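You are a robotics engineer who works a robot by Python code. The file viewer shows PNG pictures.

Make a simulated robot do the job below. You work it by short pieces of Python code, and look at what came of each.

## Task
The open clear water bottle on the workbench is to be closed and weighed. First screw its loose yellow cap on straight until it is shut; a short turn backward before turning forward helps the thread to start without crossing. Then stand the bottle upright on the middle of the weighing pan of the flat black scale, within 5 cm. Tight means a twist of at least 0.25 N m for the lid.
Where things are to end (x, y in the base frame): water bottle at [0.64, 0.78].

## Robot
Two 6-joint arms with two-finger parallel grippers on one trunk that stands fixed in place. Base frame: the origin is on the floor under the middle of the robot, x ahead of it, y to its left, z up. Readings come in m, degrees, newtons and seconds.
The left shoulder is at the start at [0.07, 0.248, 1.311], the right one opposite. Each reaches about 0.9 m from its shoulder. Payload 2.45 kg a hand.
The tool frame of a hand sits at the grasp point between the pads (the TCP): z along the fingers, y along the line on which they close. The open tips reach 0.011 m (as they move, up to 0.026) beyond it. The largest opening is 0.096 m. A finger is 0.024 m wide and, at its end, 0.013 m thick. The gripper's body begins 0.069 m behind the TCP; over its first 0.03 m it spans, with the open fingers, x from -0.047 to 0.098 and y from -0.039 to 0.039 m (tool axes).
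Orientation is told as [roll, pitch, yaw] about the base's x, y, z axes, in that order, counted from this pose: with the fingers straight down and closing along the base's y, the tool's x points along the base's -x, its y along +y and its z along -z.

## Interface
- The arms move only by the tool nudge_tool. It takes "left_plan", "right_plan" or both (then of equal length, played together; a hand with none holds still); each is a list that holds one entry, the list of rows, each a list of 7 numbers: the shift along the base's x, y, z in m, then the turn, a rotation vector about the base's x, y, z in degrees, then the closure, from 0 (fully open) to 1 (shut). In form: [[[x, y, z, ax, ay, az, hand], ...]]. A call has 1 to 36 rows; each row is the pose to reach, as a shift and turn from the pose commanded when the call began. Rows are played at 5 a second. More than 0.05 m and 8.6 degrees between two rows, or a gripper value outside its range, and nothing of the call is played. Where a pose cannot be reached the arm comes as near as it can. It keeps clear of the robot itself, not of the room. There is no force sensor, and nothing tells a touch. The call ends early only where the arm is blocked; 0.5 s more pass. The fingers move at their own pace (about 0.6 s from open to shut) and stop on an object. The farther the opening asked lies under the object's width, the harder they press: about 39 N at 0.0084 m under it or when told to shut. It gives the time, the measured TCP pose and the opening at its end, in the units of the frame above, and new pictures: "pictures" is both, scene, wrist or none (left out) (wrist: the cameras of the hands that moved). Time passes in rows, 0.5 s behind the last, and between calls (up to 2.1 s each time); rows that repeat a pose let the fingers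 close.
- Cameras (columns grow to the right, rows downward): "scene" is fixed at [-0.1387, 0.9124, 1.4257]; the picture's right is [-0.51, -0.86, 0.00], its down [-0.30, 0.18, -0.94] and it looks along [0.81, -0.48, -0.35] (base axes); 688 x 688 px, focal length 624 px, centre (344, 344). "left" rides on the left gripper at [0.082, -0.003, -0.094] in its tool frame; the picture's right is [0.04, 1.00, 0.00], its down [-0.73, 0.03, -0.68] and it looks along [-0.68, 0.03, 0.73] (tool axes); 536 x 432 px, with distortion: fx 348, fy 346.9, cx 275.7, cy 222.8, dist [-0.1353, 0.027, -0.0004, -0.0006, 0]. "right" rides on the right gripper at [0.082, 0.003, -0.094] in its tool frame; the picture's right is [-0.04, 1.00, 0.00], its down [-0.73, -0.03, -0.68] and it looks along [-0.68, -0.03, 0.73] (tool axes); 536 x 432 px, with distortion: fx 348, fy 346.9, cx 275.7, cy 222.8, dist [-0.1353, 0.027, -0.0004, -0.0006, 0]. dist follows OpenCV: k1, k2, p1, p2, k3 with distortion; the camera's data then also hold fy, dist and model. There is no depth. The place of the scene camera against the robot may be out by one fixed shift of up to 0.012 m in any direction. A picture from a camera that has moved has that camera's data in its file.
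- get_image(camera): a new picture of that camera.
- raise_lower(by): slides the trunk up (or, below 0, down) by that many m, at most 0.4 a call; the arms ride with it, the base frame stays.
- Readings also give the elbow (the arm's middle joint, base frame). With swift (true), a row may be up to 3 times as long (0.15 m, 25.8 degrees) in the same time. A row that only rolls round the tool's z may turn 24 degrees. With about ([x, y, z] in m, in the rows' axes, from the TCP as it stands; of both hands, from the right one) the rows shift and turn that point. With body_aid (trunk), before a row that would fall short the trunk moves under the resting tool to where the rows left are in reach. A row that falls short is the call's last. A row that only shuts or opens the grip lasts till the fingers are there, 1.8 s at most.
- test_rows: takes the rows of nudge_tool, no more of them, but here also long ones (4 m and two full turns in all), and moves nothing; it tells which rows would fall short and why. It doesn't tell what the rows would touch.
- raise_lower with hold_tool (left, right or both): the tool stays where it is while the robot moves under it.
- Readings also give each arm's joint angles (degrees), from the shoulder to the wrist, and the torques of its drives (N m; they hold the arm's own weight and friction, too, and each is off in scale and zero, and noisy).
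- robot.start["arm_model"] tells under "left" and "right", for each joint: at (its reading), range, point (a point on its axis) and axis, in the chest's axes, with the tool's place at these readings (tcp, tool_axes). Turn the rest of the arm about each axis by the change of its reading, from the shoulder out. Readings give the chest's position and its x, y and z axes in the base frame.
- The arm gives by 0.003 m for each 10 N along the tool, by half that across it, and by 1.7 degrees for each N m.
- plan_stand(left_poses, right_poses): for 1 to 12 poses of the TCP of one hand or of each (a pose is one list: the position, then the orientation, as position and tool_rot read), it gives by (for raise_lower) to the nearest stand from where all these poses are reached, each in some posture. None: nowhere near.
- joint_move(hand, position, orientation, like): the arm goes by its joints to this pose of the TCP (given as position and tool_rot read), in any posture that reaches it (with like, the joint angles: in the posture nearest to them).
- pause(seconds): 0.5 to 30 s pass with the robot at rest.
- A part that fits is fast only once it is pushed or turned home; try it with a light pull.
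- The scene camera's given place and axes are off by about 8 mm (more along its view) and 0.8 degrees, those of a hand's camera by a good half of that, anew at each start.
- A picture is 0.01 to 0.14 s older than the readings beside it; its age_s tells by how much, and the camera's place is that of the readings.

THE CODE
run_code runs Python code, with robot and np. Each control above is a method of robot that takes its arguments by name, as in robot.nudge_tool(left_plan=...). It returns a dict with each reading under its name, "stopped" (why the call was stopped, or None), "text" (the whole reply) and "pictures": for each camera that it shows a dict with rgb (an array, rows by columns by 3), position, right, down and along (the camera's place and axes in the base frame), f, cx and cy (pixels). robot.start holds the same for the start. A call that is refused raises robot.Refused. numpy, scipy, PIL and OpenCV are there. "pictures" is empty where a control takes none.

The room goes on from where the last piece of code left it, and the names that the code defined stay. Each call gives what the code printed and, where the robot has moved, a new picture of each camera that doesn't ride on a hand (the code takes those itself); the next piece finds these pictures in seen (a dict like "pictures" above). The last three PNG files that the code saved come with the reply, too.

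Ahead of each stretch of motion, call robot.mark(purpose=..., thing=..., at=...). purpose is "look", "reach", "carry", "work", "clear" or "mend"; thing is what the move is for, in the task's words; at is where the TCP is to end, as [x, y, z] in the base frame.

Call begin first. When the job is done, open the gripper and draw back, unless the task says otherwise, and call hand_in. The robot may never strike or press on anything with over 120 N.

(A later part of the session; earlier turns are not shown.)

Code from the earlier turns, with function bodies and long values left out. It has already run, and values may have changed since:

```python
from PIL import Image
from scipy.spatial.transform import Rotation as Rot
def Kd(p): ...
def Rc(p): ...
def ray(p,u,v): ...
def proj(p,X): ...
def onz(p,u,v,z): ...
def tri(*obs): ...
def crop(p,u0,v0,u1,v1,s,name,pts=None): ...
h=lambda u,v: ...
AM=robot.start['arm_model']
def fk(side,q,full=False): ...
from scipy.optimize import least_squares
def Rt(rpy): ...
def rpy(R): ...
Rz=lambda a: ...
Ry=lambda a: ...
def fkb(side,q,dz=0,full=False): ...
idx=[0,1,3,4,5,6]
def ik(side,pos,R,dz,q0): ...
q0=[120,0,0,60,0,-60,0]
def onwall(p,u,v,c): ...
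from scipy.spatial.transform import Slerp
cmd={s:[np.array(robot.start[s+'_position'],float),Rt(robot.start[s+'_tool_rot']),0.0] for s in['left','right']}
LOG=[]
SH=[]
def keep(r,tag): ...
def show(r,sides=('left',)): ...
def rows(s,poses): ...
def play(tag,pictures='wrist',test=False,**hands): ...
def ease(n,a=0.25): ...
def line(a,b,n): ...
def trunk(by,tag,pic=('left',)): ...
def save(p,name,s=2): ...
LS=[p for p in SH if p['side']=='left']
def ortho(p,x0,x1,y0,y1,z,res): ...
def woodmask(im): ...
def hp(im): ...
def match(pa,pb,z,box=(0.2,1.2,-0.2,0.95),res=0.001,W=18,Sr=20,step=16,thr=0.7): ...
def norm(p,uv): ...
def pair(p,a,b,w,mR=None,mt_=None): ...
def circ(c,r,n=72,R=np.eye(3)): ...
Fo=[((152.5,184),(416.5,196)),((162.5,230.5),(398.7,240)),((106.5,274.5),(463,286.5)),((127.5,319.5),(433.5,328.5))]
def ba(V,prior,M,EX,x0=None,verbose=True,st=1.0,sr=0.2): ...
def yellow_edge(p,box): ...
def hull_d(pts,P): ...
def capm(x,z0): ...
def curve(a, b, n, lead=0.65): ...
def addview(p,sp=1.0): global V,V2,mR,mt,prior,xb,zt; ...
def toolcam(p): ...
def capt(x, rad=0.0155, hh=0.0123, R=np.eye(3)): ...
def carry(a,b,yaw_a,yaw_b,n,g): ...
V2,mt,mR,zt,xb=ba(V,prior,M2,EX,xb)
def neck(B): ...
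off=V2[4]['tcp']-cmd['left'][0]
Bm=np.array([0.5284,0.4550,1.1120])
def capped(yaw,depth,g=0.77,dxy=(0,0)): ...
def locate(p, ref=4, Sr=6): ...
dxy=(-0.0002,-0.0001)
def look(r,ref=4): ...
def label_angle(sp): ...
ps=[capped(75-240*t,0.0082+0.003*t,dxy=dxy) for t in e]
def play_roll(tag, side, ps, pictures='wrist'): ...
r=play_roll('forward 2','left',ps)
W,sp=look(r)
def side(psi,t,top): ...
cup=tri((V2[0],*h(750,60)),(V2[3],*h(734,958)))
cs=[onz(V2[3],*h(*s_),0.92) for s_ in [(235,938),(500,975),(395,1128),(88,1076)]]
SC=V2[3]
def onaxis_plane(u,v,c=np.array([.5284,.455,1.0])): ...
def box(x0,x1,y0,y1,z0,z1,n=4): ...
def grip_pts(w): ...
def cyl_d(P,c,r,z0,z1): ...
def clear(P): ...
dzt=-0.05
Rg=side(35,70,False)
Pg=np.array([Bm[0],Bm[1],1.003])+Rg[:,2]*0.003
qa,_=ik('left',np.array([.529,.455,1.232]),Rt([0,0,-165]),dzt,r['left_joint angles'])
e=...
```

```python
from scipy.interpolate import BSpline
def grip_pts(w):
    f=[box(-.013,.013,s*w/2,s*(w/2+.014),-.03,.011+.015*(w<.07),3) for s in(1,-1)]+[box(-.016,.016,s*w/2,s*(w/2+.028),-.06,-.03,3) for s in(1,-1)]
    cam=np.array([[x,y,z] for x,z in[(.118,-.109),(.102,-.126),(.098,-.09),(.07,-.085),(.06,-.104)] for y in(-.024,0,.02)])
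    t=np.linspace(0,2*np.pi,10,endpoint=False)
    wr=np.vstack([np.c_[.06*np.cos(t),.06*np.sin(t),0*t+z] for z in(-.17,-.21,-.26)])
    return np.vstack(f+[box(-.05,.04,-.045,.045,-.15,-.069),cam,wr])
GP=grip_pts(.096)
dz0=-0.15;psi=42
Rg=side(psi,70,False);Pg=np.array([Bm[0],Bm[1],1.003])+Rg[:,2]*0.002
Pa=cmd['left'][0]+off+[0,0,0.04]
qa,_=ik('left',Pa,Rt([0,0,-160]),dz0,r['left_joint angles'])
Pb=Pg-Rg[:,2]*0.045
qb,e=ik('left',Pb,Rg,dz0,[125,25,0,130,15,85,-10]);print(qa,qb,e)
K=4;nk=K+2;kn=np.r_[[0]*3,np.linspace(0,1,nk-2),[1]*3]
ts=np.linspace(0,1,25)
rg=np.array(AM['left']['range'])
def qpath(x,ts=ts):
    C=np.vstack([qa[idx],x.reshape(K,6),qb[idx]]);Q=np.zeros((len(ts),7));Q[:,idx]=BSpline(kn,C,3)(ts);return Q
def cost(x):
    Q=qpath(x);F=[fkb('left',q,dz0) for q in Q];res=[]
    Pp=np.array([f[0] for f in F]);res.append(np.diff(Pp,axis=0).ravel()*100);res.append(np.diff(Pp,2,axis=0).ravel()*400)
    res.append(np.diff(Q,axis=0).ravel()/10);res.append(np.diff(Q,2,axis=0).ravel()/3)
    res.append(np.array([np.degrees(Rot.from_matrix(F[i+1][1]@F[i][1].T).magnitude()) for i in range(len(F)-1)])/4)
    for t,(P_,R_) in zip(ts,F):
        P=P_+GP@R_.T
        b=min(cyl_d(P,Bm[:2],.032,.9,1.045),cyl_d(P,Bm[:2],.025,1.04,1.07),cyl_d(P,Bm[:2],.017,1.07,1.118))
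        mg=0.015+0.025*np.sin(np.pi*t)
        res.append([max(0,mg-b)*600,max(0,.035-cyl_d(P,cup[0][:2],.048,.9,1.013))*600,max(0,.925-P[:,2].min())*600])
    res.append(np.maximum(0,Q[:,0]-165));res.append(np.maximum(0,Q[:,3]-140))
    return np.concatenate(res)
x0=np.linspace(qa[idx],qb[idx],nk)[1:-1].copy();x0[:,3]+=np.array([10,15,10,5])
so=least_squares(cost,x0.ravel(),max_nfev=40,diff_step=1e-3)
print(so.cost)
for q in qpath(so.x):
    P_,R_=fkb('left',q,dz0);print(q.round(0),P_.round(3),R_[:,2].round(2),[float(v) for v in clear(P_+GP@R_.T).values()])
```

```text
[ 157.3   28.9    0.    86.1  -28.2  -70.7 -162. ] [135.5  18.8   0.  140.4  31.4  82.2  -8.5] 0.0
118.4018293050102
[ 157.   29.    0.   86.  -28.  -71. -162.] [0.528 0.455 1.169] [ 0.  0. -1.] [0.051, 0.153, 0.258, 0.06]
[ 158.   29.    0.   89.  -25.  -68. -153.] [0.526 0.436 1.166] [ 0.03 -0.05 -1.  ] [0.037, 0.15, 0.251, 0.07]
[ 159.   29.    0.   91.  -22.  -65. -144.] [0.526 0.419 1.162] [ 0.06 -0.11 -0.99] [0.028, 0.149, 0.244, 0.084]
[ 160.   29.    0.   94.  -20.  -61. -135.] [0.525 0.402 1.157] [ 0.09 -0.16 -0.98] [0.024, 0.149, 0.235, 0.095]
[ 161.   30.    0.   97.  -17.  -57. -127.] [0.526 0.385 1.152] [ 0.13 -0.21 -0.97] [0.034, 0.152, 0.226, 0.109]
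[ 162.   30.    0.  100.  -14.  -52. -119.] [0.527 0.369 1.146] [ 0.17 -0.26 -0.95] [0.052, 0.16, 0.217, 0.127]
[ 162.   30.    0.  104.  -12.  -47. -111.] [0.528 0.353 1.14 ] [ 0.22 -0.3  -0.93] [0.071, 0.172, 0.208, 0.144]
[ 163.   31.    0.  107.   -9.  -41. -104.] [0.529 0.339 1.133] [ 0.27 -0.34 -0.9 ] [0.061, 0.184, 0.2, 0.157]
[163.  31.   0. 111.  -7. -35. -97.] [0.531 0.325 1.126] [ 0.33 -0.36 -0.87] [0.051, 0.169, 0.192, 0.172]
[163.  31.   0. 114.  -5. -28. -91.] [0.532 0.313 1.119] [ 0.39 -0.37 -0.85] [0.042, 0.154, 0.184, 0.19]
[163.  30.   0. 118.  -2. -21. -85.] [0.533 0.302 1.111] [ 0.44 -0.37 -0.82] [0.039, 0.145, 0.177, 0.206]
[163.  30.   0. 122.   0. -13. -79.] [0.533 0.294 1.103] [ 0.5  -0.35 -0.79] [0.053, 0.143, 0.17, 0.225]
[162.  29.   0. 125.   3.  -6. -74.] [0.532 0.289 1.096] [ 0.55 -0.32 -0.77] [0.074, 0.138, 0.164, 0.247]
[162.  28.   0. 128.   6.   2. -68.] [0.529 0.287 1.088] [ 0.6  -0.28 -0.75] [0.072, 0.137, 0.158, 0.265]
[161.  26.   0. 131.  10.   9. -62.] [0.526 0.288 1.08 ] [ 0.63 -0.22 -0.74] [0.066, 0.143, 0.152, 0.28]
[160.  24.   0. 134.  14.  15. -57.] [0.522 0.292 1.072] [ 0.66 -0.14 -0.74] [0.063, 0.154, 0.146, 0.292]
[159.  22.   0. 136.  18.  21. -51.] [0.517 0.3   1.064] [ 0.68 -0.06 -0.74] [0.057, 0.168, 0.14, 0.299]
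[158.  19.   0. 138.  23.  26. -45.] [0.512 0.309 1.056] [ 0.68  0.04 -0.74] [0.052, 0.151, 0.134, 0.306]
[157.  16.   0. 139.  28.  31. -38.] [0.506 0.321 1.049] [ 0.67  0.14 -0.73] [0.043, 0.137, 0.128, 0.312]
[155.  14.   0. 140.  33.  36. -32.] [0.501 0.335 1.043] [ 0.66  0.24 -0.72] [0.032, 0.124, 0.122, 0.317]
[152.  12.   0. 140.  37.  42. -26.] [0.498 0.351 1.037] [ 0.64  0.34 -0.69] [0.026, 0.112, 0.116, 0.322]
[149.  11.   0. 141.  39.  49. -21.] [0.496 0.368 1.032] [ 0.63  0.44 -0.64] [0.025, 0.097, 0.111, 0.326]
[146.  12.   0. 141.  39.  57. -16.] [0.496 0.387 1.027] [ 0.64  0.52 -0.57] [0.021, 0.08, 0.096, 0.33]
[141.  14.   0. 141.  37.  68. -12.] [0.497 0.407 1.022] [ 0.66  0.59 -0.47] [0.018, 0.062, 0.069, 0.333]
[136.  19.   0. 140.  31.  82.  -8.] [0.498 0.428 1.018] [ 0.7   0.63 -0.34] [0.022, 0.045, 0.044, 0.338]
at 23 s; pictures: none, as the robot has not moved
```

```python
def resample(F,amax=7.8,dmax=0.035,a=0.15,n=None):
    # F: dense list of (pos,R,grip); returns rows at an even, eased pace
    c=[0]
    for A,B in zip(F[:-1],F[1:]):
        c.append(c[-1]+max(np.degrees(Rot.from_matrix(B[1]@A[1].T).magnitude())/amax,np.linalg.norm(B[0]-A[0])/dmax)+1e-9)
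    c=np.array(c);n=n or int(np.ceil(c[-1]/(1-a)))
    sl=Slerp(c,Rot.from_matrix([f[1] for f in F]));Pp=np.array([f[0] for f in F]);g=[f[2] for f in F]
    return [(np.array([np.interp(s,c,Pp[:,k]) for k in range(3)]),sl(min(s,c[-1])).as_matrix(),float(np.interp(s,c,g))) for s in ease(n,a)*c[-1]]
Pc=cmd['left'][0]+[0,0,0.0036];Rc0=cmd['left'][1]
F=[(Pc,Rc0,0.0),(Pc+[0,0,0.022],Rc0,0.0)]+[(fkb('left',q,dz0)[0]-off,fkb('left',q,dz0)[1],0.0) for q in qpath(so.x,np.linspace(0,1,120))[2:]]
ps=[(Pc,Rc0,0.77),(Pc,Rc0,0.0)]+resample(F,amax=8.2,dmax=0.025,a=0.1)
print(len(ps),play('t',test=True,left=ps))
prev=cmd['left']
for x in ps:
    print((x[0]+off).round(3),round(np.degrees(Rot.from_matrix(x[1]@prev[1].T).magnitude()),1),[float(v) for v in clear(x[0]+off+GP@x[1].T).values()]);prev=x
ext=ps+[(Pg-off,Rg,0.0),(Pg-off+[0,0,.1],Rg,0.),(np.array([.61,-.06,1.05]),side(-80,70,False),0.)]
try: print(play('t',test=True,left=ext))
except Exception as ex: print(ex)
```

```text
33 left hand would fall short: row 27 (row 27: joint 6 at its end (1 is at the shoulder); short by 0.012 m and 283.0 degrees; another posture of the arm reaches the last pose; with body_aid the robot looks for a place from which the rows are in reach)
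[0.528 0.455 1.132] 0.0 [0.031, 0.12, 0.221, 0.087]
[0.528 0.455 1.132] 0.0 [0.031, 0.12, 0.221, 0.087]
[0.528 0.455 1.136] 0.0 [0.032, 0.124, 0.225, 0.086]
[0.528 0.455 1.149] 0.0 [0.037, 0.135, 0.238, 0.076]
[0.528 0.451 1.162] 5.0 [0.042, 0.146, 0.25, 0.066]
[0.527 0.439 1.167] 8.1 [0.039, 0.15, 0.253, 0.068]
[0.526 0.424 1.164] 8.2 [0.03, 0.149, 0.246, 0.079]
[0.525 0.41  1.16 ] 8.2 [0.025, 0.149, 0.239, 0.09]
[0.525 0.395 1.156] 8.2 [0.026, 0.149, 0.232, 0.1]
[0.526 0.381 1.151] 8.2 [0.038, 0.153, 0.224, 0.113]
[0.527 0.368 1.145] 8.2 [0.054, 0.161, 0.216, 0.129]
[0.528 0.354 1.14 ] 8.2 [0.07, 0.172, 0.208, 0.144]
[0.529 0.341 1.134] 8.2 [0.063, 0.184, 0.201, 0.154]
[0.531 0.328 1.128] 8.2 [0.053, 0.173, 0.194, 0.168]
[0.532 0.317 1.121] 8.2 [0.045, 0.159, 0.187, 0.183]
[0.533 0.306 1.114] 8.2 [0.038, 0.148, 0.18, 0.199]
[0.533 0.298 1.107] 8.2 [0.044, 0.143, 0.173, 0.215]
[0.532 0.291 1.1  ] 8.2 [0.062, 0.141, 0.167, 0.234]
[0.531 0.288 1.093] 8.2 [0.076, 0.137, 0.162, 0.255]
[0.529 0.287 1.085] 8.2 [0.07, 0.138, 0.156, 0.271]
[0.525 0.289 1.078] 8.2 [0.066, 0.145, 0.15, 0.283]
[0.522 0.293 1.071] 8.2 [0.062, 0.155, 0.145, 0.292]
[0.517 0.3   1.064] 8.2 [0.057, 0.168, 0.14, 0.299]
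[0.513 0.307 1.058] 8.2 [0.054, 0.154, 0.135, 0.304]
[0.508 0.317 1.052] 8.2 [0.046, 0.141, 0.13, 0.31]
[0.503 0.328 1.046] 8.2 [0.036, 0.13, 0.125, 0.314]
[0.5   0.341 1.041] 8.2 [0.029, 0.119, 0.119, 0.319]
[0.497 0.357 1.035] 8.2 [0.026, 0.107, 0.114, 0.323]
[0.495 0.376 1.03 ] 8.2 [0.023, 0.09, 0.106, 0.328]
[0.497 0.398 1.024] 8.1 [0.019, 0.07, 0.08, 0.331]
[0.498 0.416 1.02 ] 6.5 [0.019, 0.055, 0.059, 0.335]
[0.498 0.425 1.018] 3.9 [0.021, 0.047, 0.048, 0.338]
[0.498 0.428 1.018] 1.2 [0.022, 0.045, 0.044, 0.338]
left hand would fall short: row 27, 36 (row 27: joint 6 at its end (1 is at the shoulder); short by 0.012 m and 283.0 degrees; another posture of the arm reaches the last pose; with body_aid the robot looks for a place from which the rows are in reach)
at 23 s; pictures: scene
```

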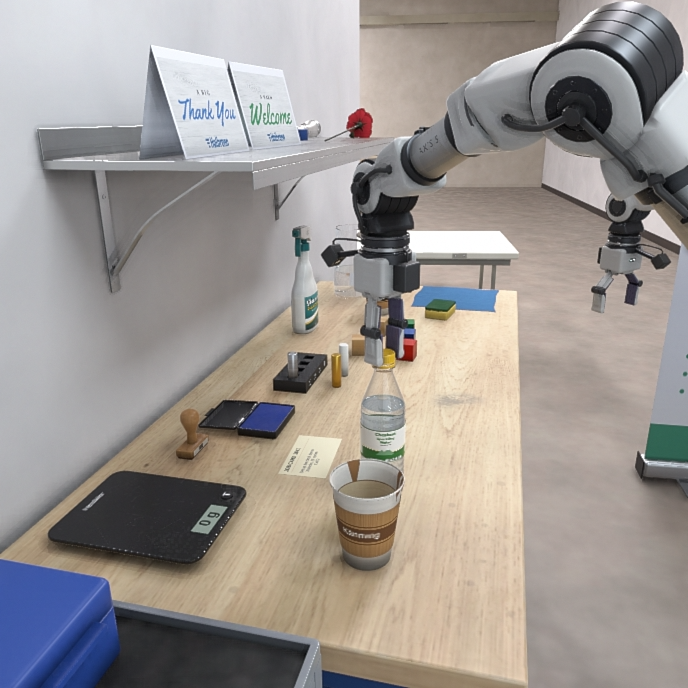

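```python
def rows(s,poses):
    p0,Q,_=cmd[s];out=[];pv=np.zeros(3)
    for p,R,g in poses:
        v=np.degrees(Rot.from_matrix(R@Q.T).as_rotvec());a=np.linalg.norm(v)
        if a>1e-6: v=min([v,v*(a-360)/a],key=lambda w:np.linalg.norm(w-pv))
        pv=v;out.append([*map(float,p-p0),*map(float,v),float(g)])
    return out
print(play('t',test=True,left=ps))
print(np.array(rows('left',ps))[-10:].round(3))
ext=ps[:2]+ps[3:]+[(Pg-off,Rg,0.0),(np.array([.56,.3,1.06]),side(0,70,False),0.),(np.array([.58,.1,1.06]),side(-45,70,False),0.),(np.array([.61,-.06,1.05]),side(-80,70,False),0.)]
print(play('t',test=True,left=ext))
# a twist about the tool's z at the end tells the wrist's branch: the wanted one has joint 7 near 0
for a_ in [140,-140]:
    print(a_,play('t',test=True,left=ps+[(ps[-1][0],ps[-1][1]@Rz(a_*k/3),0.) for k in(1,2,3)]))
```

```text
every row is in reach
[[  -0.015   -0.148   -0.071  -57.499  -12.847  148.161    0.   ]
 [  -0.02    -0.138   -0.077  -59.253  -16.377  155.659    0.   ]
 [  -0.025   -0.127   -0.082  -61.612  -20.802  162.662    0.   ]
 [  -0.028   -0.114   -0.088  -65.02   -26.317  168.803    0.   ]
 [  -0.031   -0.098   -0.093  -70.018  -33.077  173.462    0.   ]
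 [  -0.033   -0.079   -0.099  -77.329  -41.008  175.489    0.   ]
 [  -0.031   -0.057   -0.104  -87.274  -48.962  173.425    0.   ]
 [  -0.03    -0.039   -0.108  -96.426  -53.811  168.774    0.   ]
 [  -0.029   -0.03    -0.11  -101.99   -55.797  165.2      0.   ]
 [  -0.03    -0.027   -0.111 -103.742  -56.316  163.997    0.   ]]
every row is in reach
140 every row is in reach
-140 every row is in reach
at 23 s; pictures: scene
```

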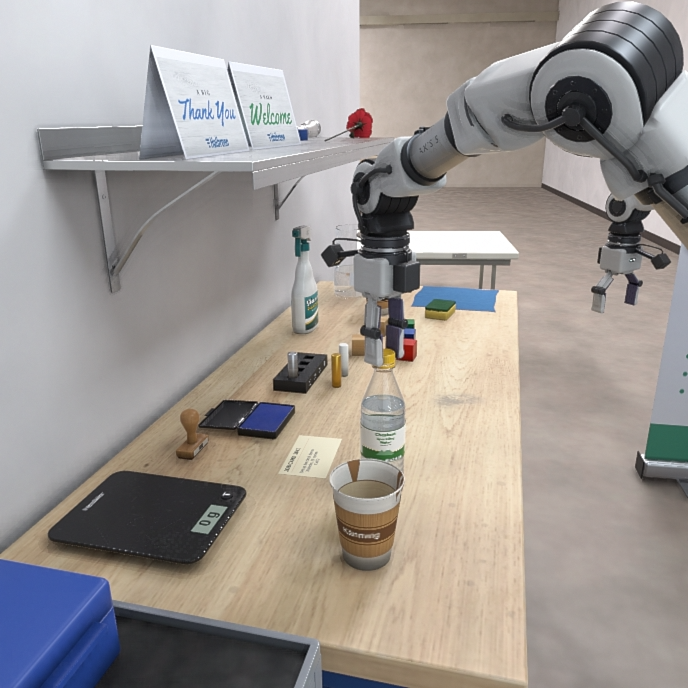

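```python
robot.mark(purpose='clear',thing='yellow cap',at=[0.528,0.455,1.132])
r=play('release cap',pictures='none',left=ps[:2])
robot.mark(purpose='reach',thing='water bottle',at=[0.529,0.456,1.003])
try:
    r=play('to body',left=ps[2:])
    save(r['pictures']['left'],'a.png')
    sp=robot.get_image(camera='scene')['pictures']['scene'];crop(sp,340,325,430,480,7,'b.png')
except robot.Refused as ex: print('refused',ex)
```

```text
t 24.5 stopped None chest [0.0051, 0.0016, 1.1634]
left [0.5283, 0.4532, 1.13] [0.1, 0.0, -165.2] 0.0963 q [156.1, 30.8, 0.0, 91.0, -31.0, -65.0, -164.5] tau [11.4, -6.42, -0.82, -5.59, -0.09, -0.01, 0.16]
  err mm [-2.1 -2.9 -0.1] deg [-0.1  -0.03 -0.2 ]
t 31.2 stopped None chest [0.0052, 0.0005, 1.1621]
left [0.4995, 0.4282, 1.0162] [0.4, -69.9, 41.6] 0.0963 q [135.2, 18.9, 0.0, 140.9, 31.1, 83.0, -8.1] tau [10.99, -2.68, -0.59, 0.18, -0.4, 1.58, 0.2]
  err mm [-1.4 -1.   0.3] deg [ 0.06  0.15 -0.03]
at 31 s; pictures: scene, a.png, b.png
```

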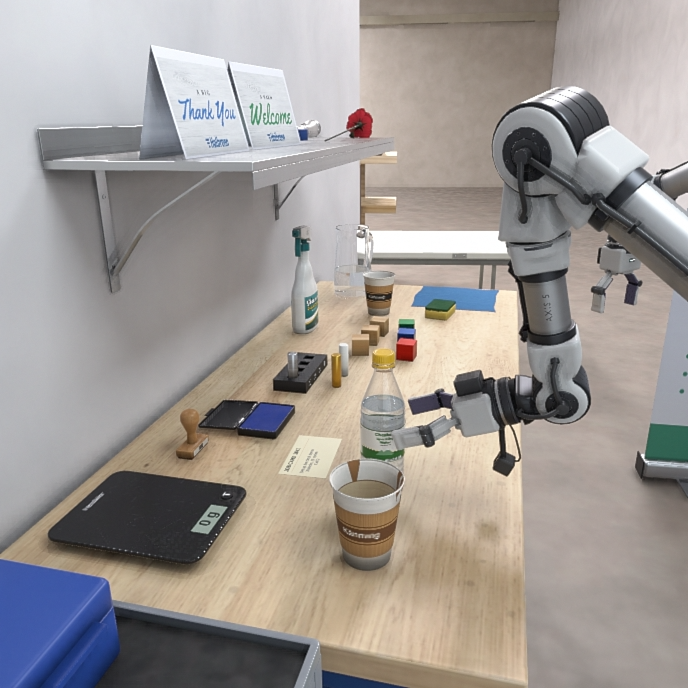

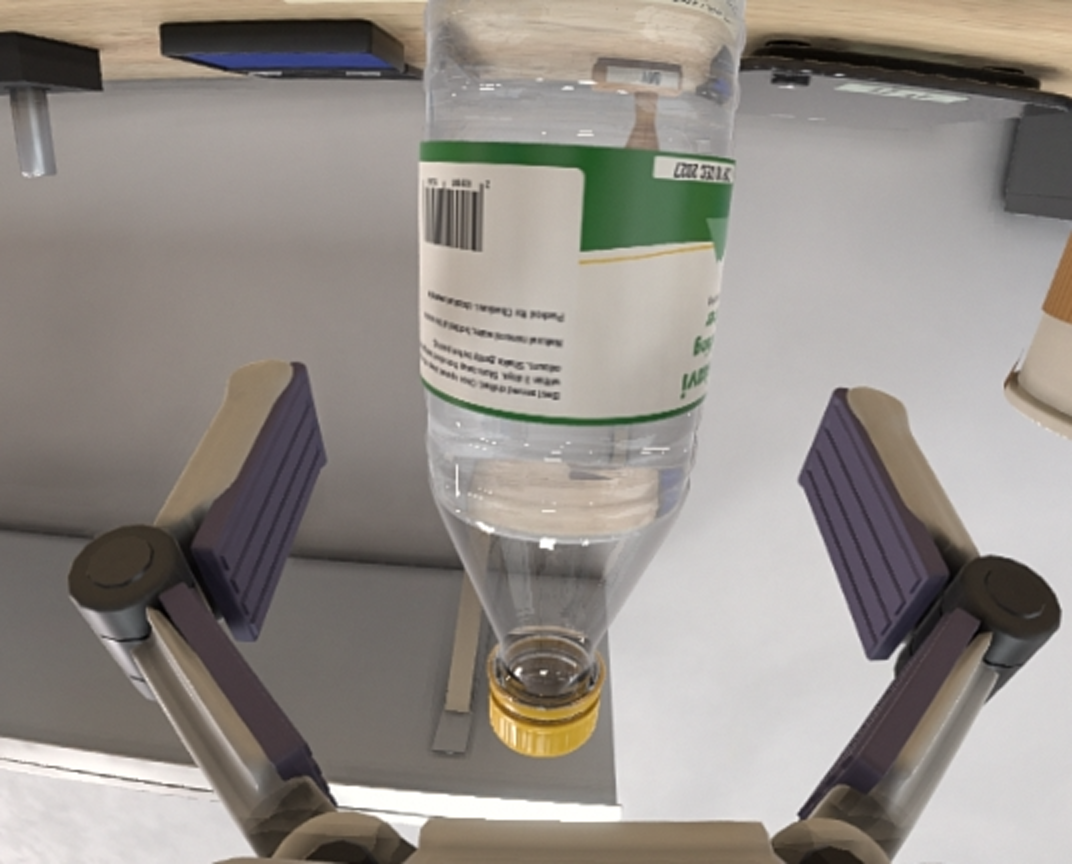

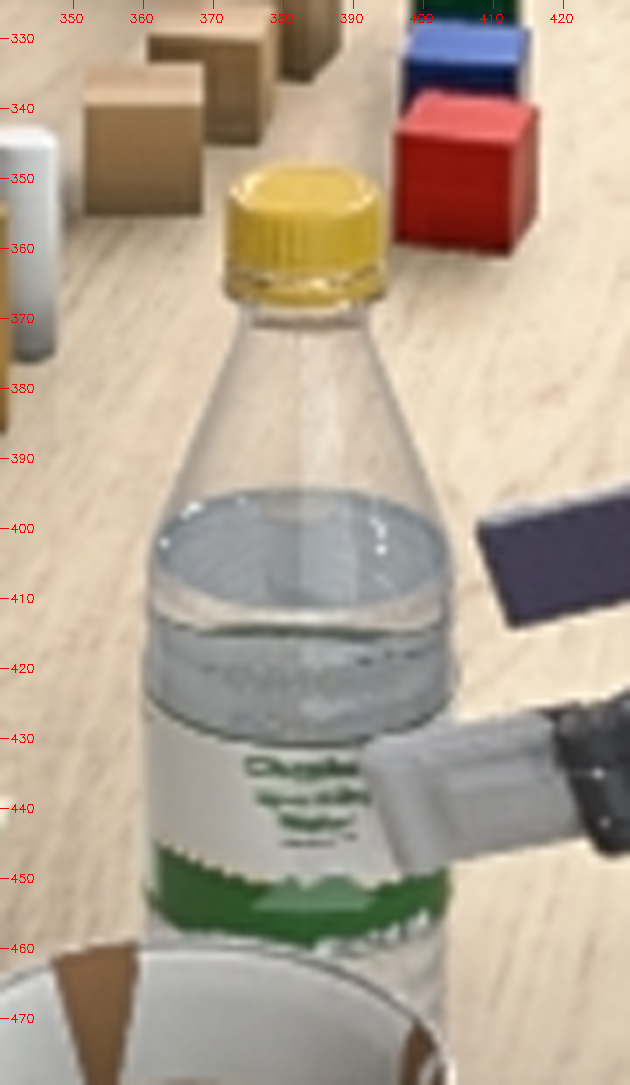

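```python
p=r['pictures']['left']
def camat(p,tcp,R):
    w=dict(p);w['tcp']=tcp;w['Rt']=R;w['position']=tcp+R@mt;w['right'],w['down'],w['along']=mR@R.T;return w
W=camat(p,cmd['left'][0]+off,cmd['left'][1])
pts=np.vstack([circ([*Bm[:2],z],.032,36) for z in(.955,1.008)]+[circ([*Bm[:2],z],.0155,36) for z in(1.1045,1.1165,1.1005)])
crop(p,190,50,400,390,3,'a.png',proj(W,pts));crop(p,230,300,320,390,11,'b.png',proj(W,pts));Ppre=p
for uv in [(210,90),(366,90),(210,185),(354,185)]:
    o,w=ray(W,*uv);n=np.cross(w,[0,0,1]);n/=np.linalg.norm(n);print(((np.array([*Bm[:2],1])-o)@n).round(4))
```

```text
-0.0323
0.0325
-0.0326
0.0326
at 31 s; pictures: a.png, b.png
```

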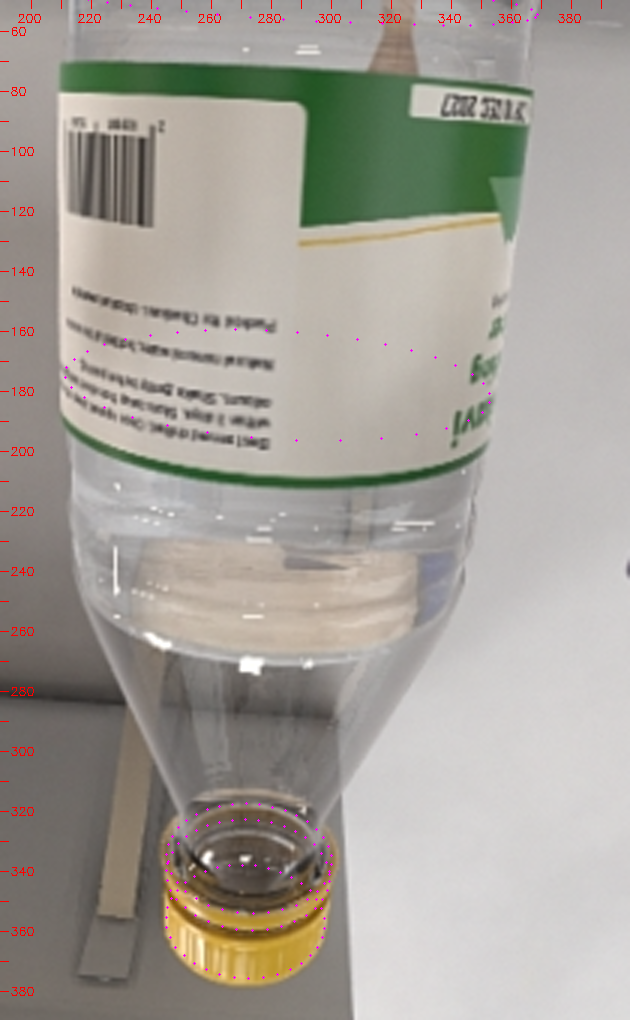

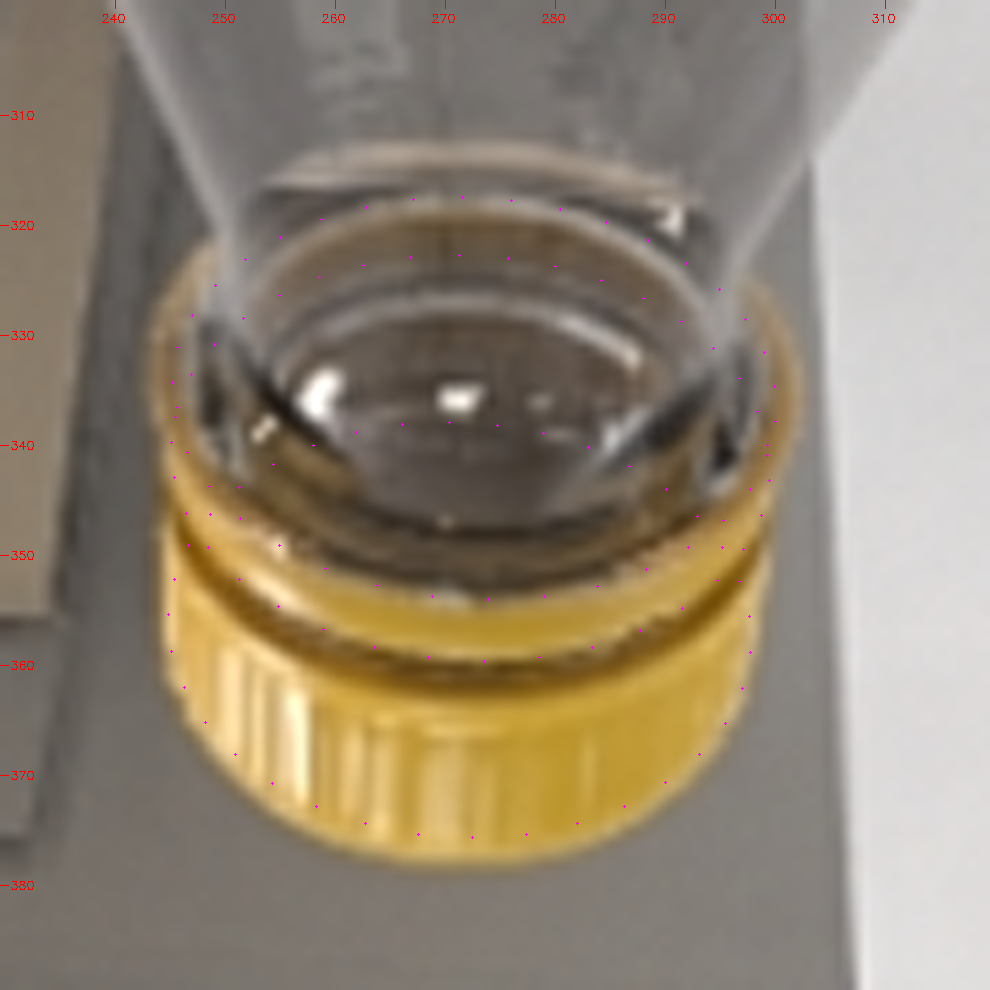

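```python
Pg=np.array([Bm[0],Bm[1]-0.0003,0.999])+Rg[:,2]*0.001
ps=line(cmd['left'],(Pg-off,Rg,0.1),4);ps.append((Pg-off,Rg,0.39))
r=play('grip body',left=ps)
Pgrip=r['pictures']['left'];save(Pgrip,'a.png')
sp=robot.get_image(camera='scene')['pictures']['scene'];crop(sp,330,325,540,500,5,'b.png')
```

```text
t 32.8 stopped None chest [0.0049, 0.0003, 1.1621]
left [0.5294, 0.4552, 0.9968] [0.4, -69.8, 41.6] 0.0608 q [132.4, 24.7, 0.0, 133.6, 27.3, 80.5, -13.6] tau [10.86, -3.04, -0.67, -0.17, -0.42, 1.35, 0.22]
  err mm [-2.2 -1.3 -0.1] deg [-0.03  0.24 -0.02]
at 33 s; pictures: scene, a.png, b.png
```

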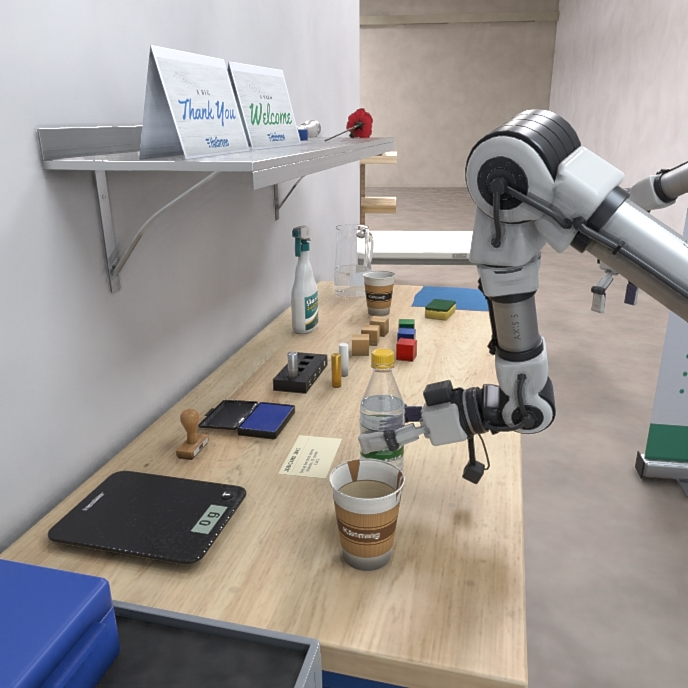

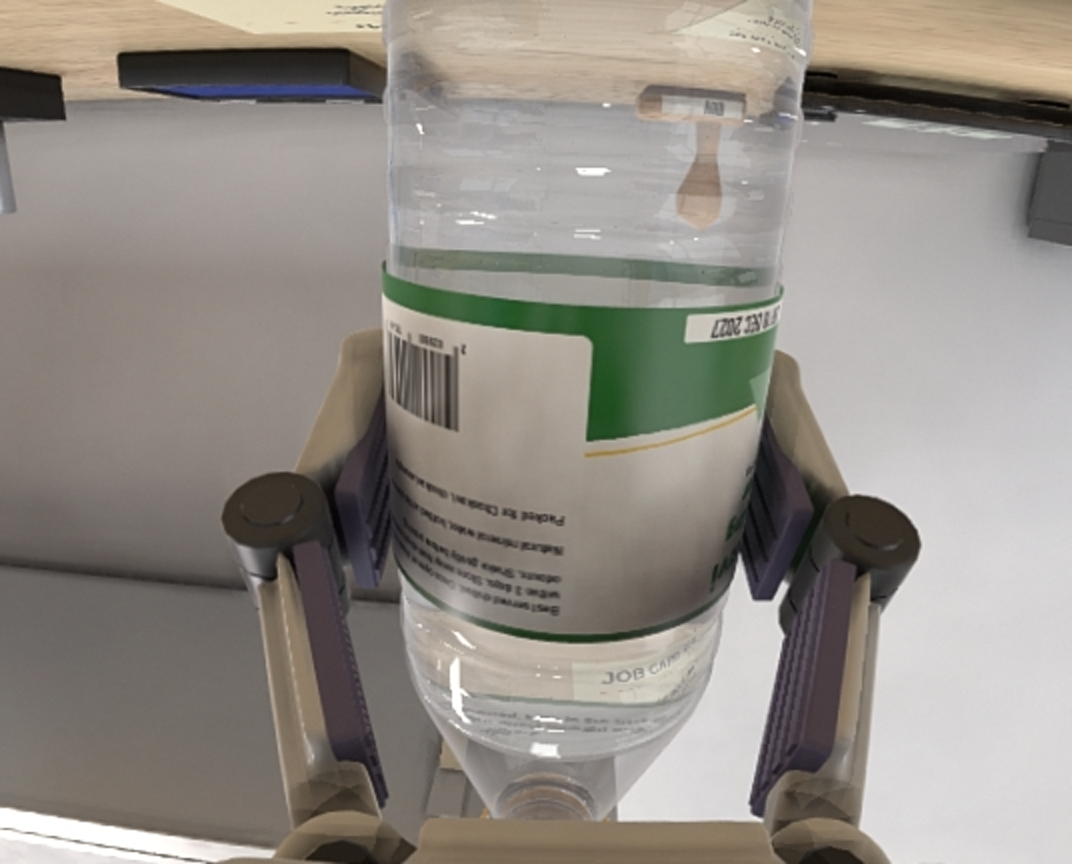

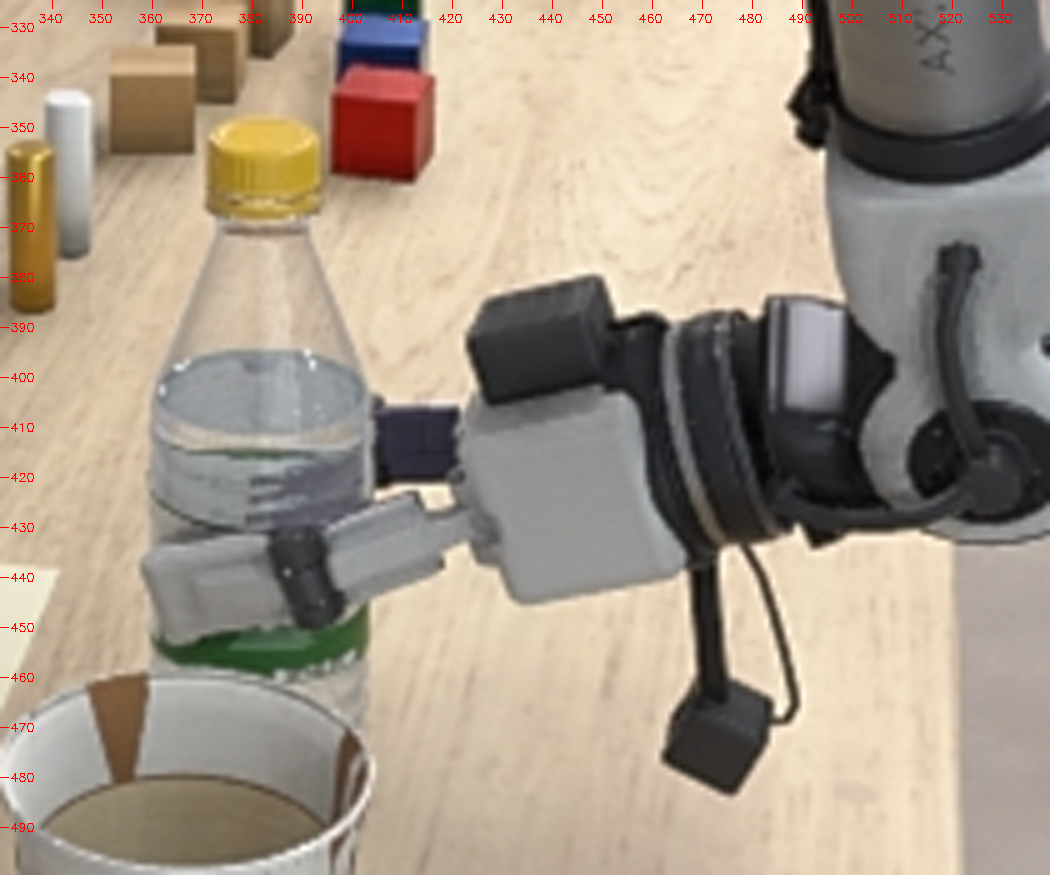

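```python
r=play('firm',pictures='none',left=[(cmd['left'][0],cmd['left'][1],0.43)])
tcpg=cmd['left'][0]+off
axisL=Rg.T@np.array([0,0,1.]);topL=Rg.T@(np.array([Bm[0]+0.0005,Bm[1]+0.0003,1.1170])-tcpg);baseL=Rg.T@(np.array([Bm[0],Bm[1],0.900])-tcpg)
robot.mark(purpose='carry',thing='water bottle',at=[0.61,-0.07,1.10])
r=trunk(0.10,'lift',('left','right'))
Plift=r['pictures']['left']
Image.fromarray(np.hstack([Pgrip['rgb'],Plift['rgb']])).save('a.png')
pr=r['pictures']['right']
crop(pr,85,160,185,320,6,'b.png');crop(pr,405,150,510,315,6,'c.png')
FM=[]
for (a,b),e in zip(Fo,[.0005,.0005,.0035,.0035]):
    c=pair(LS[0],a,b,0.0959+e,mR,mt)[0];FM.append((c,e));print(c)
```

```text
t 33.9 stopped None chest [0.005, 0.0004, 1.1622]
left [0.5291, 0.4552, 0.9969] [0.3, -69.9, 41.5] 0.0601 q [132.5, 24.7, 0.0, 133.6, 27.2, 80.6, -13.6] tau [11.32, -2.49, -1.13, -1.03, -0.15, 1.04, 0.11]
  err mm [-2.5 -1.3  0. ] deg [ 0.01  0.14 -0.22]
t 35.7 stopped None chest [0.006, 0.0005, 1.2603]
left [0.5317, 0.4562, 1.0959] [0.5, -69.6, 41.5] 0.0595 q [132.8, 25.0, 0.0, 133.6, 27.2, 80.4, -14.0] tau [13.82, -3.38, -0.36, -1.15, -0.67, 2.66, 0.19]
  err mm [ 0.1 -0.3 -1. ] deg [-0.14  0.41 -0.03]
right [0.6807, -0.2477, 1.1371] [-0.1, 0.2, 0.0] 0.0961 q [128.0, 0.0, 0.0, 66.1, 0.0, -61.8, 0.1] tau [21.93, -0.18, 0.69, -6.48, -0.08, 0.05, -0.09]
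  err mm [ 0.9 -0.4 -2.5] deg [ 0.   0.1 -0. ]
[0.011  0.0002 0.009 ]
[-0.012   0.0001  0.0089]
[ 0.0113  0.     -0.033 ]
[-0.0116  0.0001 -0.0328]
at 36 s; pictures: scene, a.png, b.png, c.png
```

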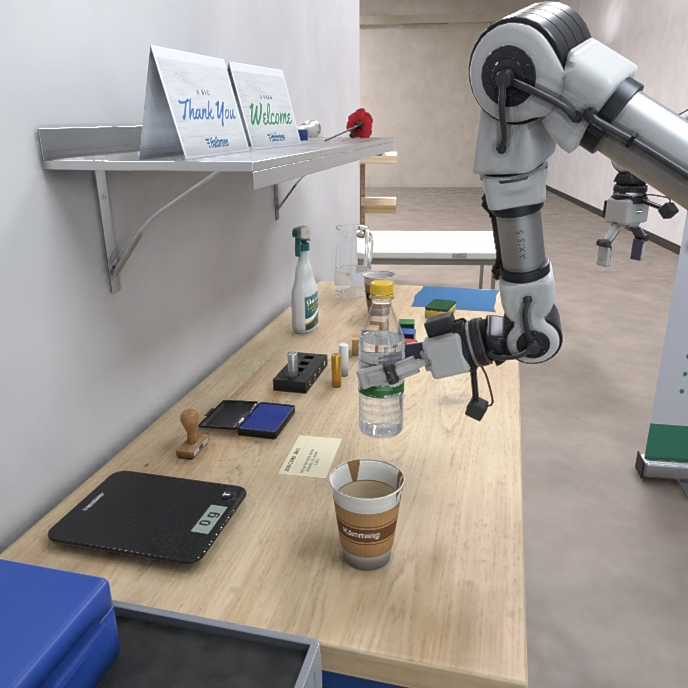

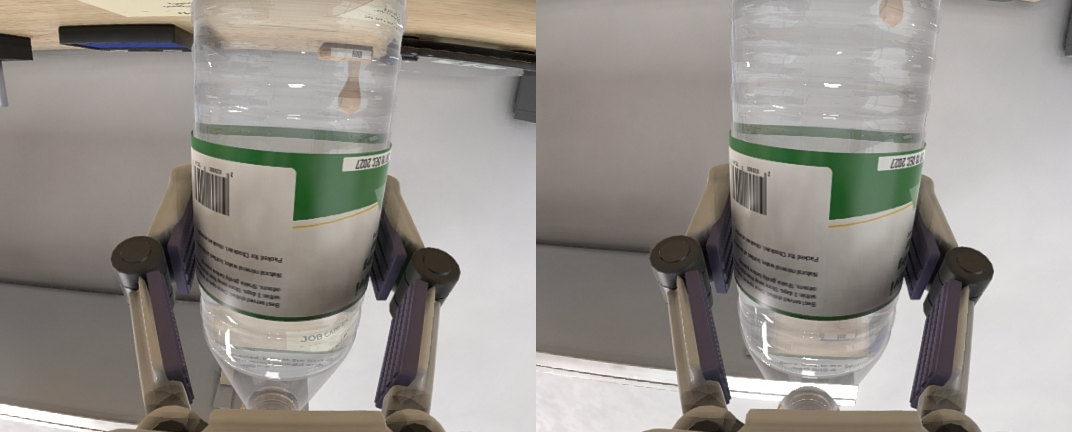

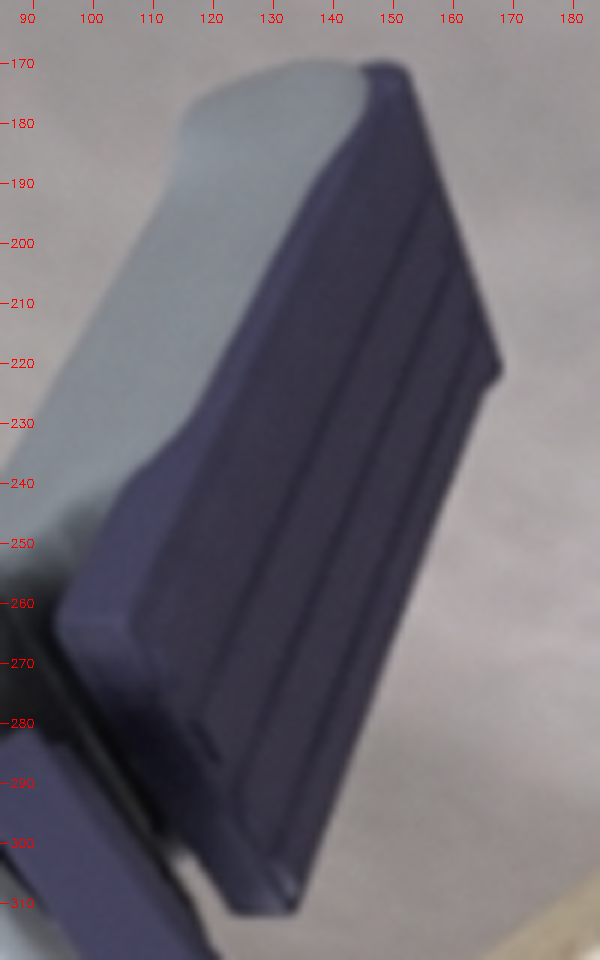

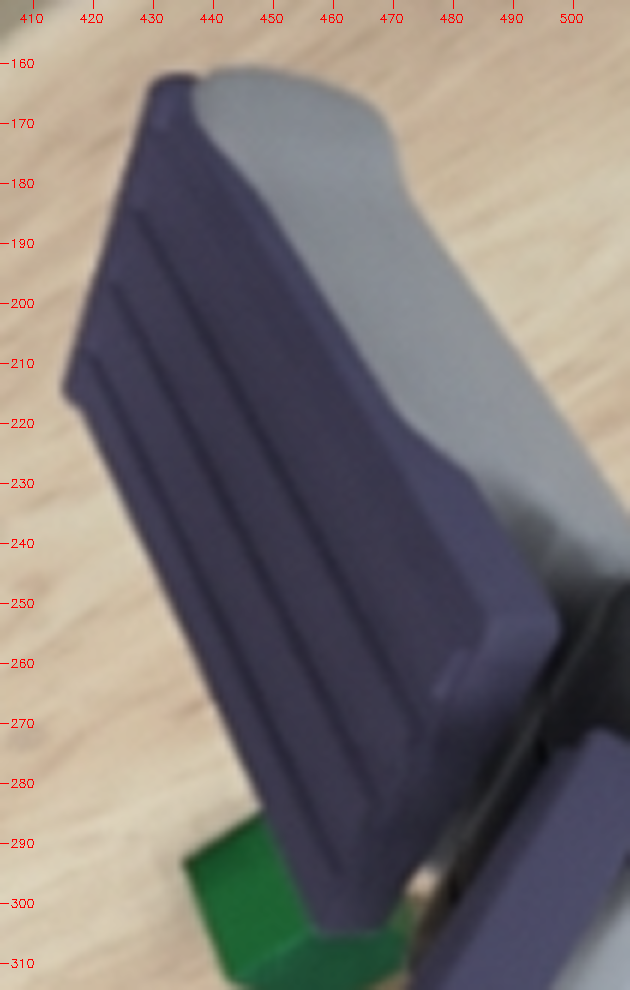

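```python
uvR=np.array([(152.8,173),(168.3,221.5),(106.3,264),(133.5,311),(429.3,164.5),(415,214.3),(486,253),(457.5,304.5)])
XR=np.array([[c[0],s*(0.0961+e)/2,c[2]] for s in(-1,1) for c,e in FM])
MRr=Rot.from_matrix(np.mean([Rc(p)@p['tR'] for p in SH if p['side']=='right'],0)).as_matrix();Mtr=np.array([.082,.003,-.094])
def rcam(p,x):
    q=dict(p);q['position']=Mtr+x[:3]*1e-3;q['right'],q['down'],q['along']=Rot.from_rotvec(np.radians(x[3:])).as_matrix()@MRr;return q
s=least_squares(lambda x:np.r_[(proj(rcam(pr,x),XR)-uvR).ravel()/0.7,x[:3]/4,x[3:]/0.45],np.zeros(6));xr=s.x;print(xr.round(2),np.abs(s.fun[:16]).max()*0.7)
mtR=Mtr+xr[:3]*1e-3;mRR=Rc(rcam(pr,xr))
offR=np.mean([np.array(rr['right_position'])-(np.array(robot.start['right_position'])+[0,0,(0 if i<2 else -0.15 if i<len(LOG)-1 else -0.05)]) for i,(t_,rr) in enumerate(LOG)],0);print('offR',offR)
dz0=-0.05
Pm=np.array([.612,-.072,1.10]);psim=-80
a=cmd['left'];n=19;e=ease(n,0.18)
gl=0.43
pl=[(a[0]+(Pm-off-a[0])*t,side(psi+(psim-psi)*t,70,False),gl) for t in e]
Rm=side(psim,70,False);capM=Pm+Rm@topL;print('cap top',capM)
yawR=90;Hr=capM+[0,0,0.0145+0.042]-offR
b=cmd['right']
prr=[]
for t in e:
    uz=1-(1-min(1,t/0.7))**2
    prr.append((b[0]+(Hr-b[0])*[t,t,uz],Rt([0,0,yawR*t]),0.42*t))
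print(play('t',test=True,left=pl,right=prr))
q=r['left_joint angles']
for x in pl[::3]:
    q,e_=ik('left',x[0]+off,x[1],dz0,q);print(q,e_)
for y in [90,0,-170]:print(ik('right',Hr-[0,0,.042],Rt([0,0,y]),dz0,[140,-20,0,65,15,-75,-y]))
```

```text
[-4.32 -5.05  3.38  0.06  0.2   0.12] 0.988396533255127
offR [ 0.0002 -0.001  -0.0007]
cap top [ 0.6121 -0.0718  1.2183]
right hand would fall short: row 15, 16, 17, 18, 19 (row 15: the arm would meet the robot's body; short by 0.007 m and 3.0 degrees; the last pose is in reach with the trunk moved by -0.15 m; with body_aid the robot looks for a place from which the rows are in reach)
[132.5  24.1   0.  133.3  26.6  79.8 -13.6] 0.0
[131.7  17.6   0.  137.7  13.9  79.7 -10.1] 0.0
[131.    9.2   0.  138.4  -4.2  77.2  -7. ] 0.0
[130.7   0.6   0.  132.8 -23.2  71.8  -1.3] 0.0
[129.3  -8.2   0.  120.7 -43.6  67.2  10.1] 0.0
[125.  -15.8   0.  101.4 -64.7  66.7  25.8] 0.0
[121.5 -18.4   0.   90.  -74.   67.8  33.8] 0.0
(array([141.8, -20.5,   0. ,  70.6,  17. , -70.1, -82.9]), 0.0)
(array([141.7, -20.5,   0. ,  70.6,  17. , -70.1,   7.1]), 0.0)
(array([143.1, -19.9,   0. ,  73.6,  19.1, -67.5, 172. ]), 14.1)
at 36 s; pictures: scene
```

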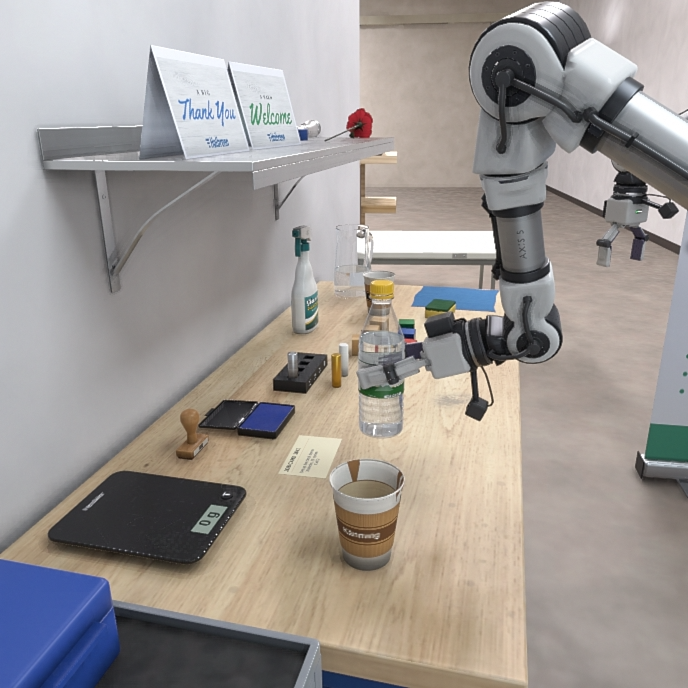

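```python
def seq(Pm,psim,yawR=90,full=True,n=19):
    e=ease(n,0.18);a=cmd['left'];b=cmd['right']
    pl=[(a[0]+(Pm-off-a[0])*t,side(psi+(psim-psi)*t,70,False),gl) for t in e]
    capM=Pm+side(psim,70,False)@topL;Hr=capM+[0,0,0.0145+0.042]-offR
    prr=[]
    for t in e:
        uz=1-(1-min(1,t/0.7))**2
        prr.append((b[0]+(Hr-b[0])*[t,t,uz],Rt([0,0,yawR*t]),0.42*t))
    if full:
        for y in np.linspace(yawR,-155,7):
            prr.append((Hr-[0,0,0.046],Rt([0,0,y]),0.77));pl.append(pl[-1])
    return pl,prr
for Pm_,ps_ in [([.612,-.10,1.10],-85),([.612,-.12,1.10],-90),([.64,-.08,1.10],-80),([.64,-.10,1.10],-85),([.65,-.08,1.07],-80),([.62,-.10,1.06],-85),([.65,-.06,1.10],-75),([.65,-.10,1.07],-85)]:
    pl,prr=seq(np.array(Pm_),ps_)
    print(Pm_,ps_,play('t',test=True,left=pl,right=prr)[:230],ik('left',np.array(Pm_),side(ps_,70,False),dz0,[120,-15,0,90,-70,67,30])[0],ik('right',np.array(Pm_)+[0,0,.133],Rt([0,0,0]),dz0,[140,-20,0,65,15,-75,0])[0])
```

```text
[0.612, -0.1, 1.1] -85 right hand would fall short: row 17, 18, 19, 20, 21, 22, 23, 24, 25, 26 (row 17: the arm would meet the robot's body; short by 0.003 m and 2.0 degrees; the last pose is in reach with the trunk moved by -0.1 m; with body_aid the ro [119.5 -20.6   0.   83.8 -77.6  68.8  37.9] [142.4 -17.5   0.   73.3  14.8 -68.5   5.3]
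[0.612, -0.12, 1.1] -90 left hand would fall short: row 18, 19, 20, 21 (row 18: the arm would meet the robot's body; short by 0.01 m and 2.0 degrees; the last pose is in reach with the trunk moved by 0.05 m; with body_aid the robot looks for a place from [117.2 -21.5   0.   77.5 -82.1  70.1  41.7] [142.8 -15.3   0.   74.8  13.1 -67.5   4.3]
[0.64, -0.08, 1.1] -80 right hand would fall short: row 17, 18, 19, 20, 21, 22, 23, 24, 25, 26 (row 17: the arm would meet the robot's body; short by 0.004 m and 2.0 degrees; the last pose is in reach with the trunk moved by -0.1 m; with body_aid the ro [118.5 -17.7   0.   82.1 -76.8  65.7  38.9] [136.8 -17.9   0.   62.4  13.5 -73.3   8.6]
[0.64, -0.1, 1.1] -85 every row is in reach [116.3 -18.7   0.   76.  -81.5  67.2  42.8] [137.4 -16.    0.   64.4  12.3 -72.3   7.2]
[0.65, -0.08, 1.07] -80 right hand would fall short: row 18, 19, 20, 21, 22, 23, 24, 25, 26 (row 18: the arm would meet the robot's body; short by 0.004 m and 2.0 degrees; the last pose is in reach with the trunk moved by -0.1 m; with body_aid the robot  [113.6 -16.8   0.   77.6 -77.7  64.5  38.2] [133.5 -17.9   0.   61.9  12.9 -70.6   8.8]
[0.62, -0.1, 1.06] -85 right hand would fall short: row 17, 18, 19, 20, 21, 22, 23, 24, 25, 26 (row 17: the arm would meet the robot's body; short by 0.005 m and 3.0 degrees; the last pose is in reach with the trunk moved by -0.15 m; with body_aid the r [113.4 -19.5   0.   79.4 -78.3  67.2  36.1] [138.8 -17.7   0.   74.3  14.7 -63.9   5.2]
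[0.65, -0.06, 1.1] -75 right hand would fall short: row 17, 18, 19, 20, 21, 22, 23, 24, 25, 26 (row 17: the arm would meet the robot's body; short by 0.01 m and 5.0 degrees; the last pose is in reach with the trunk moved by -0.15 m; with body_aid the ro [119.4 -16.1   0.   84.9 -73.4  63.8  36.8] [133.9 -19.2   0.   56.4  13.6 -76.2  10.8]
[0.65, -0.1, 1.07] -85 every row is in reach [111.2 -17.8   0.   71.2 -82.7  65.9  42.6] [134.1 -15.9   0.   63.9  11.8 -69.5   7.4]
at 36 s; pictures: scene
```

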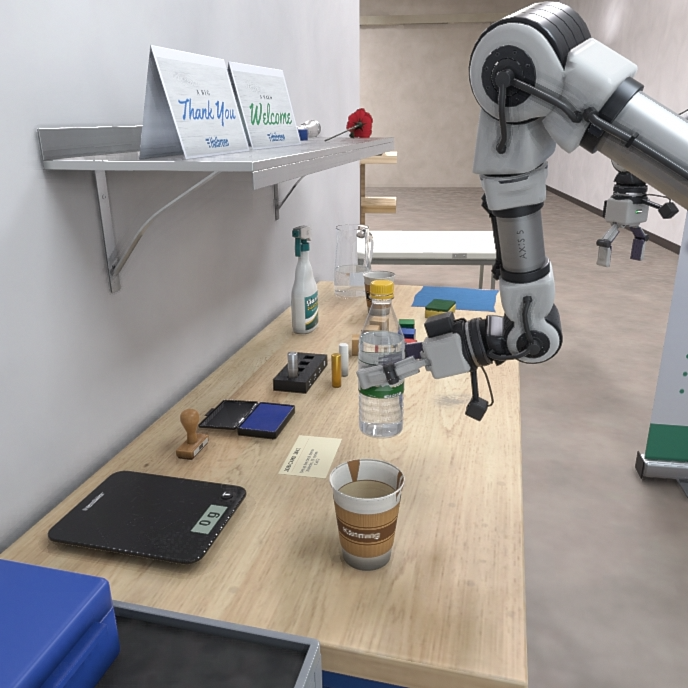

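```python
Pm=np.array([.66,-.11,1.09]);psim=-88
for d in ([0,0,0],[0,.006,0],[0,-.006,0]):
    pl,prr=seq(Pm+d,psim,n=21);t_=play('t',test=True,left=pl,right=prr);print(t_[:200])
    if d==[0,0,0]: ok='every row' in t_
if ok:
    pl,prr=seq(Pm,psim,full=False,n=21)
    robot.mark(purpose='carry',thing='water bottle',at=[0.66,-0.11,1.09])
    r=play('middle',left=pl,right=prr)
    save(r['pictures']['right'],'a.png');Image.fromarray(np.hstack([Plift['rgb'],r['pictures']['left']['rgb']])).save('b.png')
```

```text
every row is in reach
every row is in reach
every row is in reach
t 41.1 stopped None chest [0.0066, -0.0012, 1.2596]
left [0.6598, -0.1097, 1.0891] [-0.3, -70.0, -87.6] 0.0595 q [112.1, -18.2, 0.0, 67.3, -86.3, 67.4, 47.3] tau [18.99, 2.86, -0.78, -7.4, 1.42, 1.85, 0.16]
  err mm [-2.7 -0.9  0.9] deg [-0.    0.1   0.12]
right [0.6578, -0.1103, 1.2646] [0.2, 0.0, 89.9] 0.0562 q [136.3, -13.9, 0.0, 56.1, 10.2, -79.6, -82.0] tau [19.33, 3.06, 0.66, -7.21, -0.15, 0.03, -0.08]
  err mm [-2.1 -1.5 -0.9] deg [ 0.   0.2 -0.1]
at 41 s; pictures: scene, a.png, b.png
```

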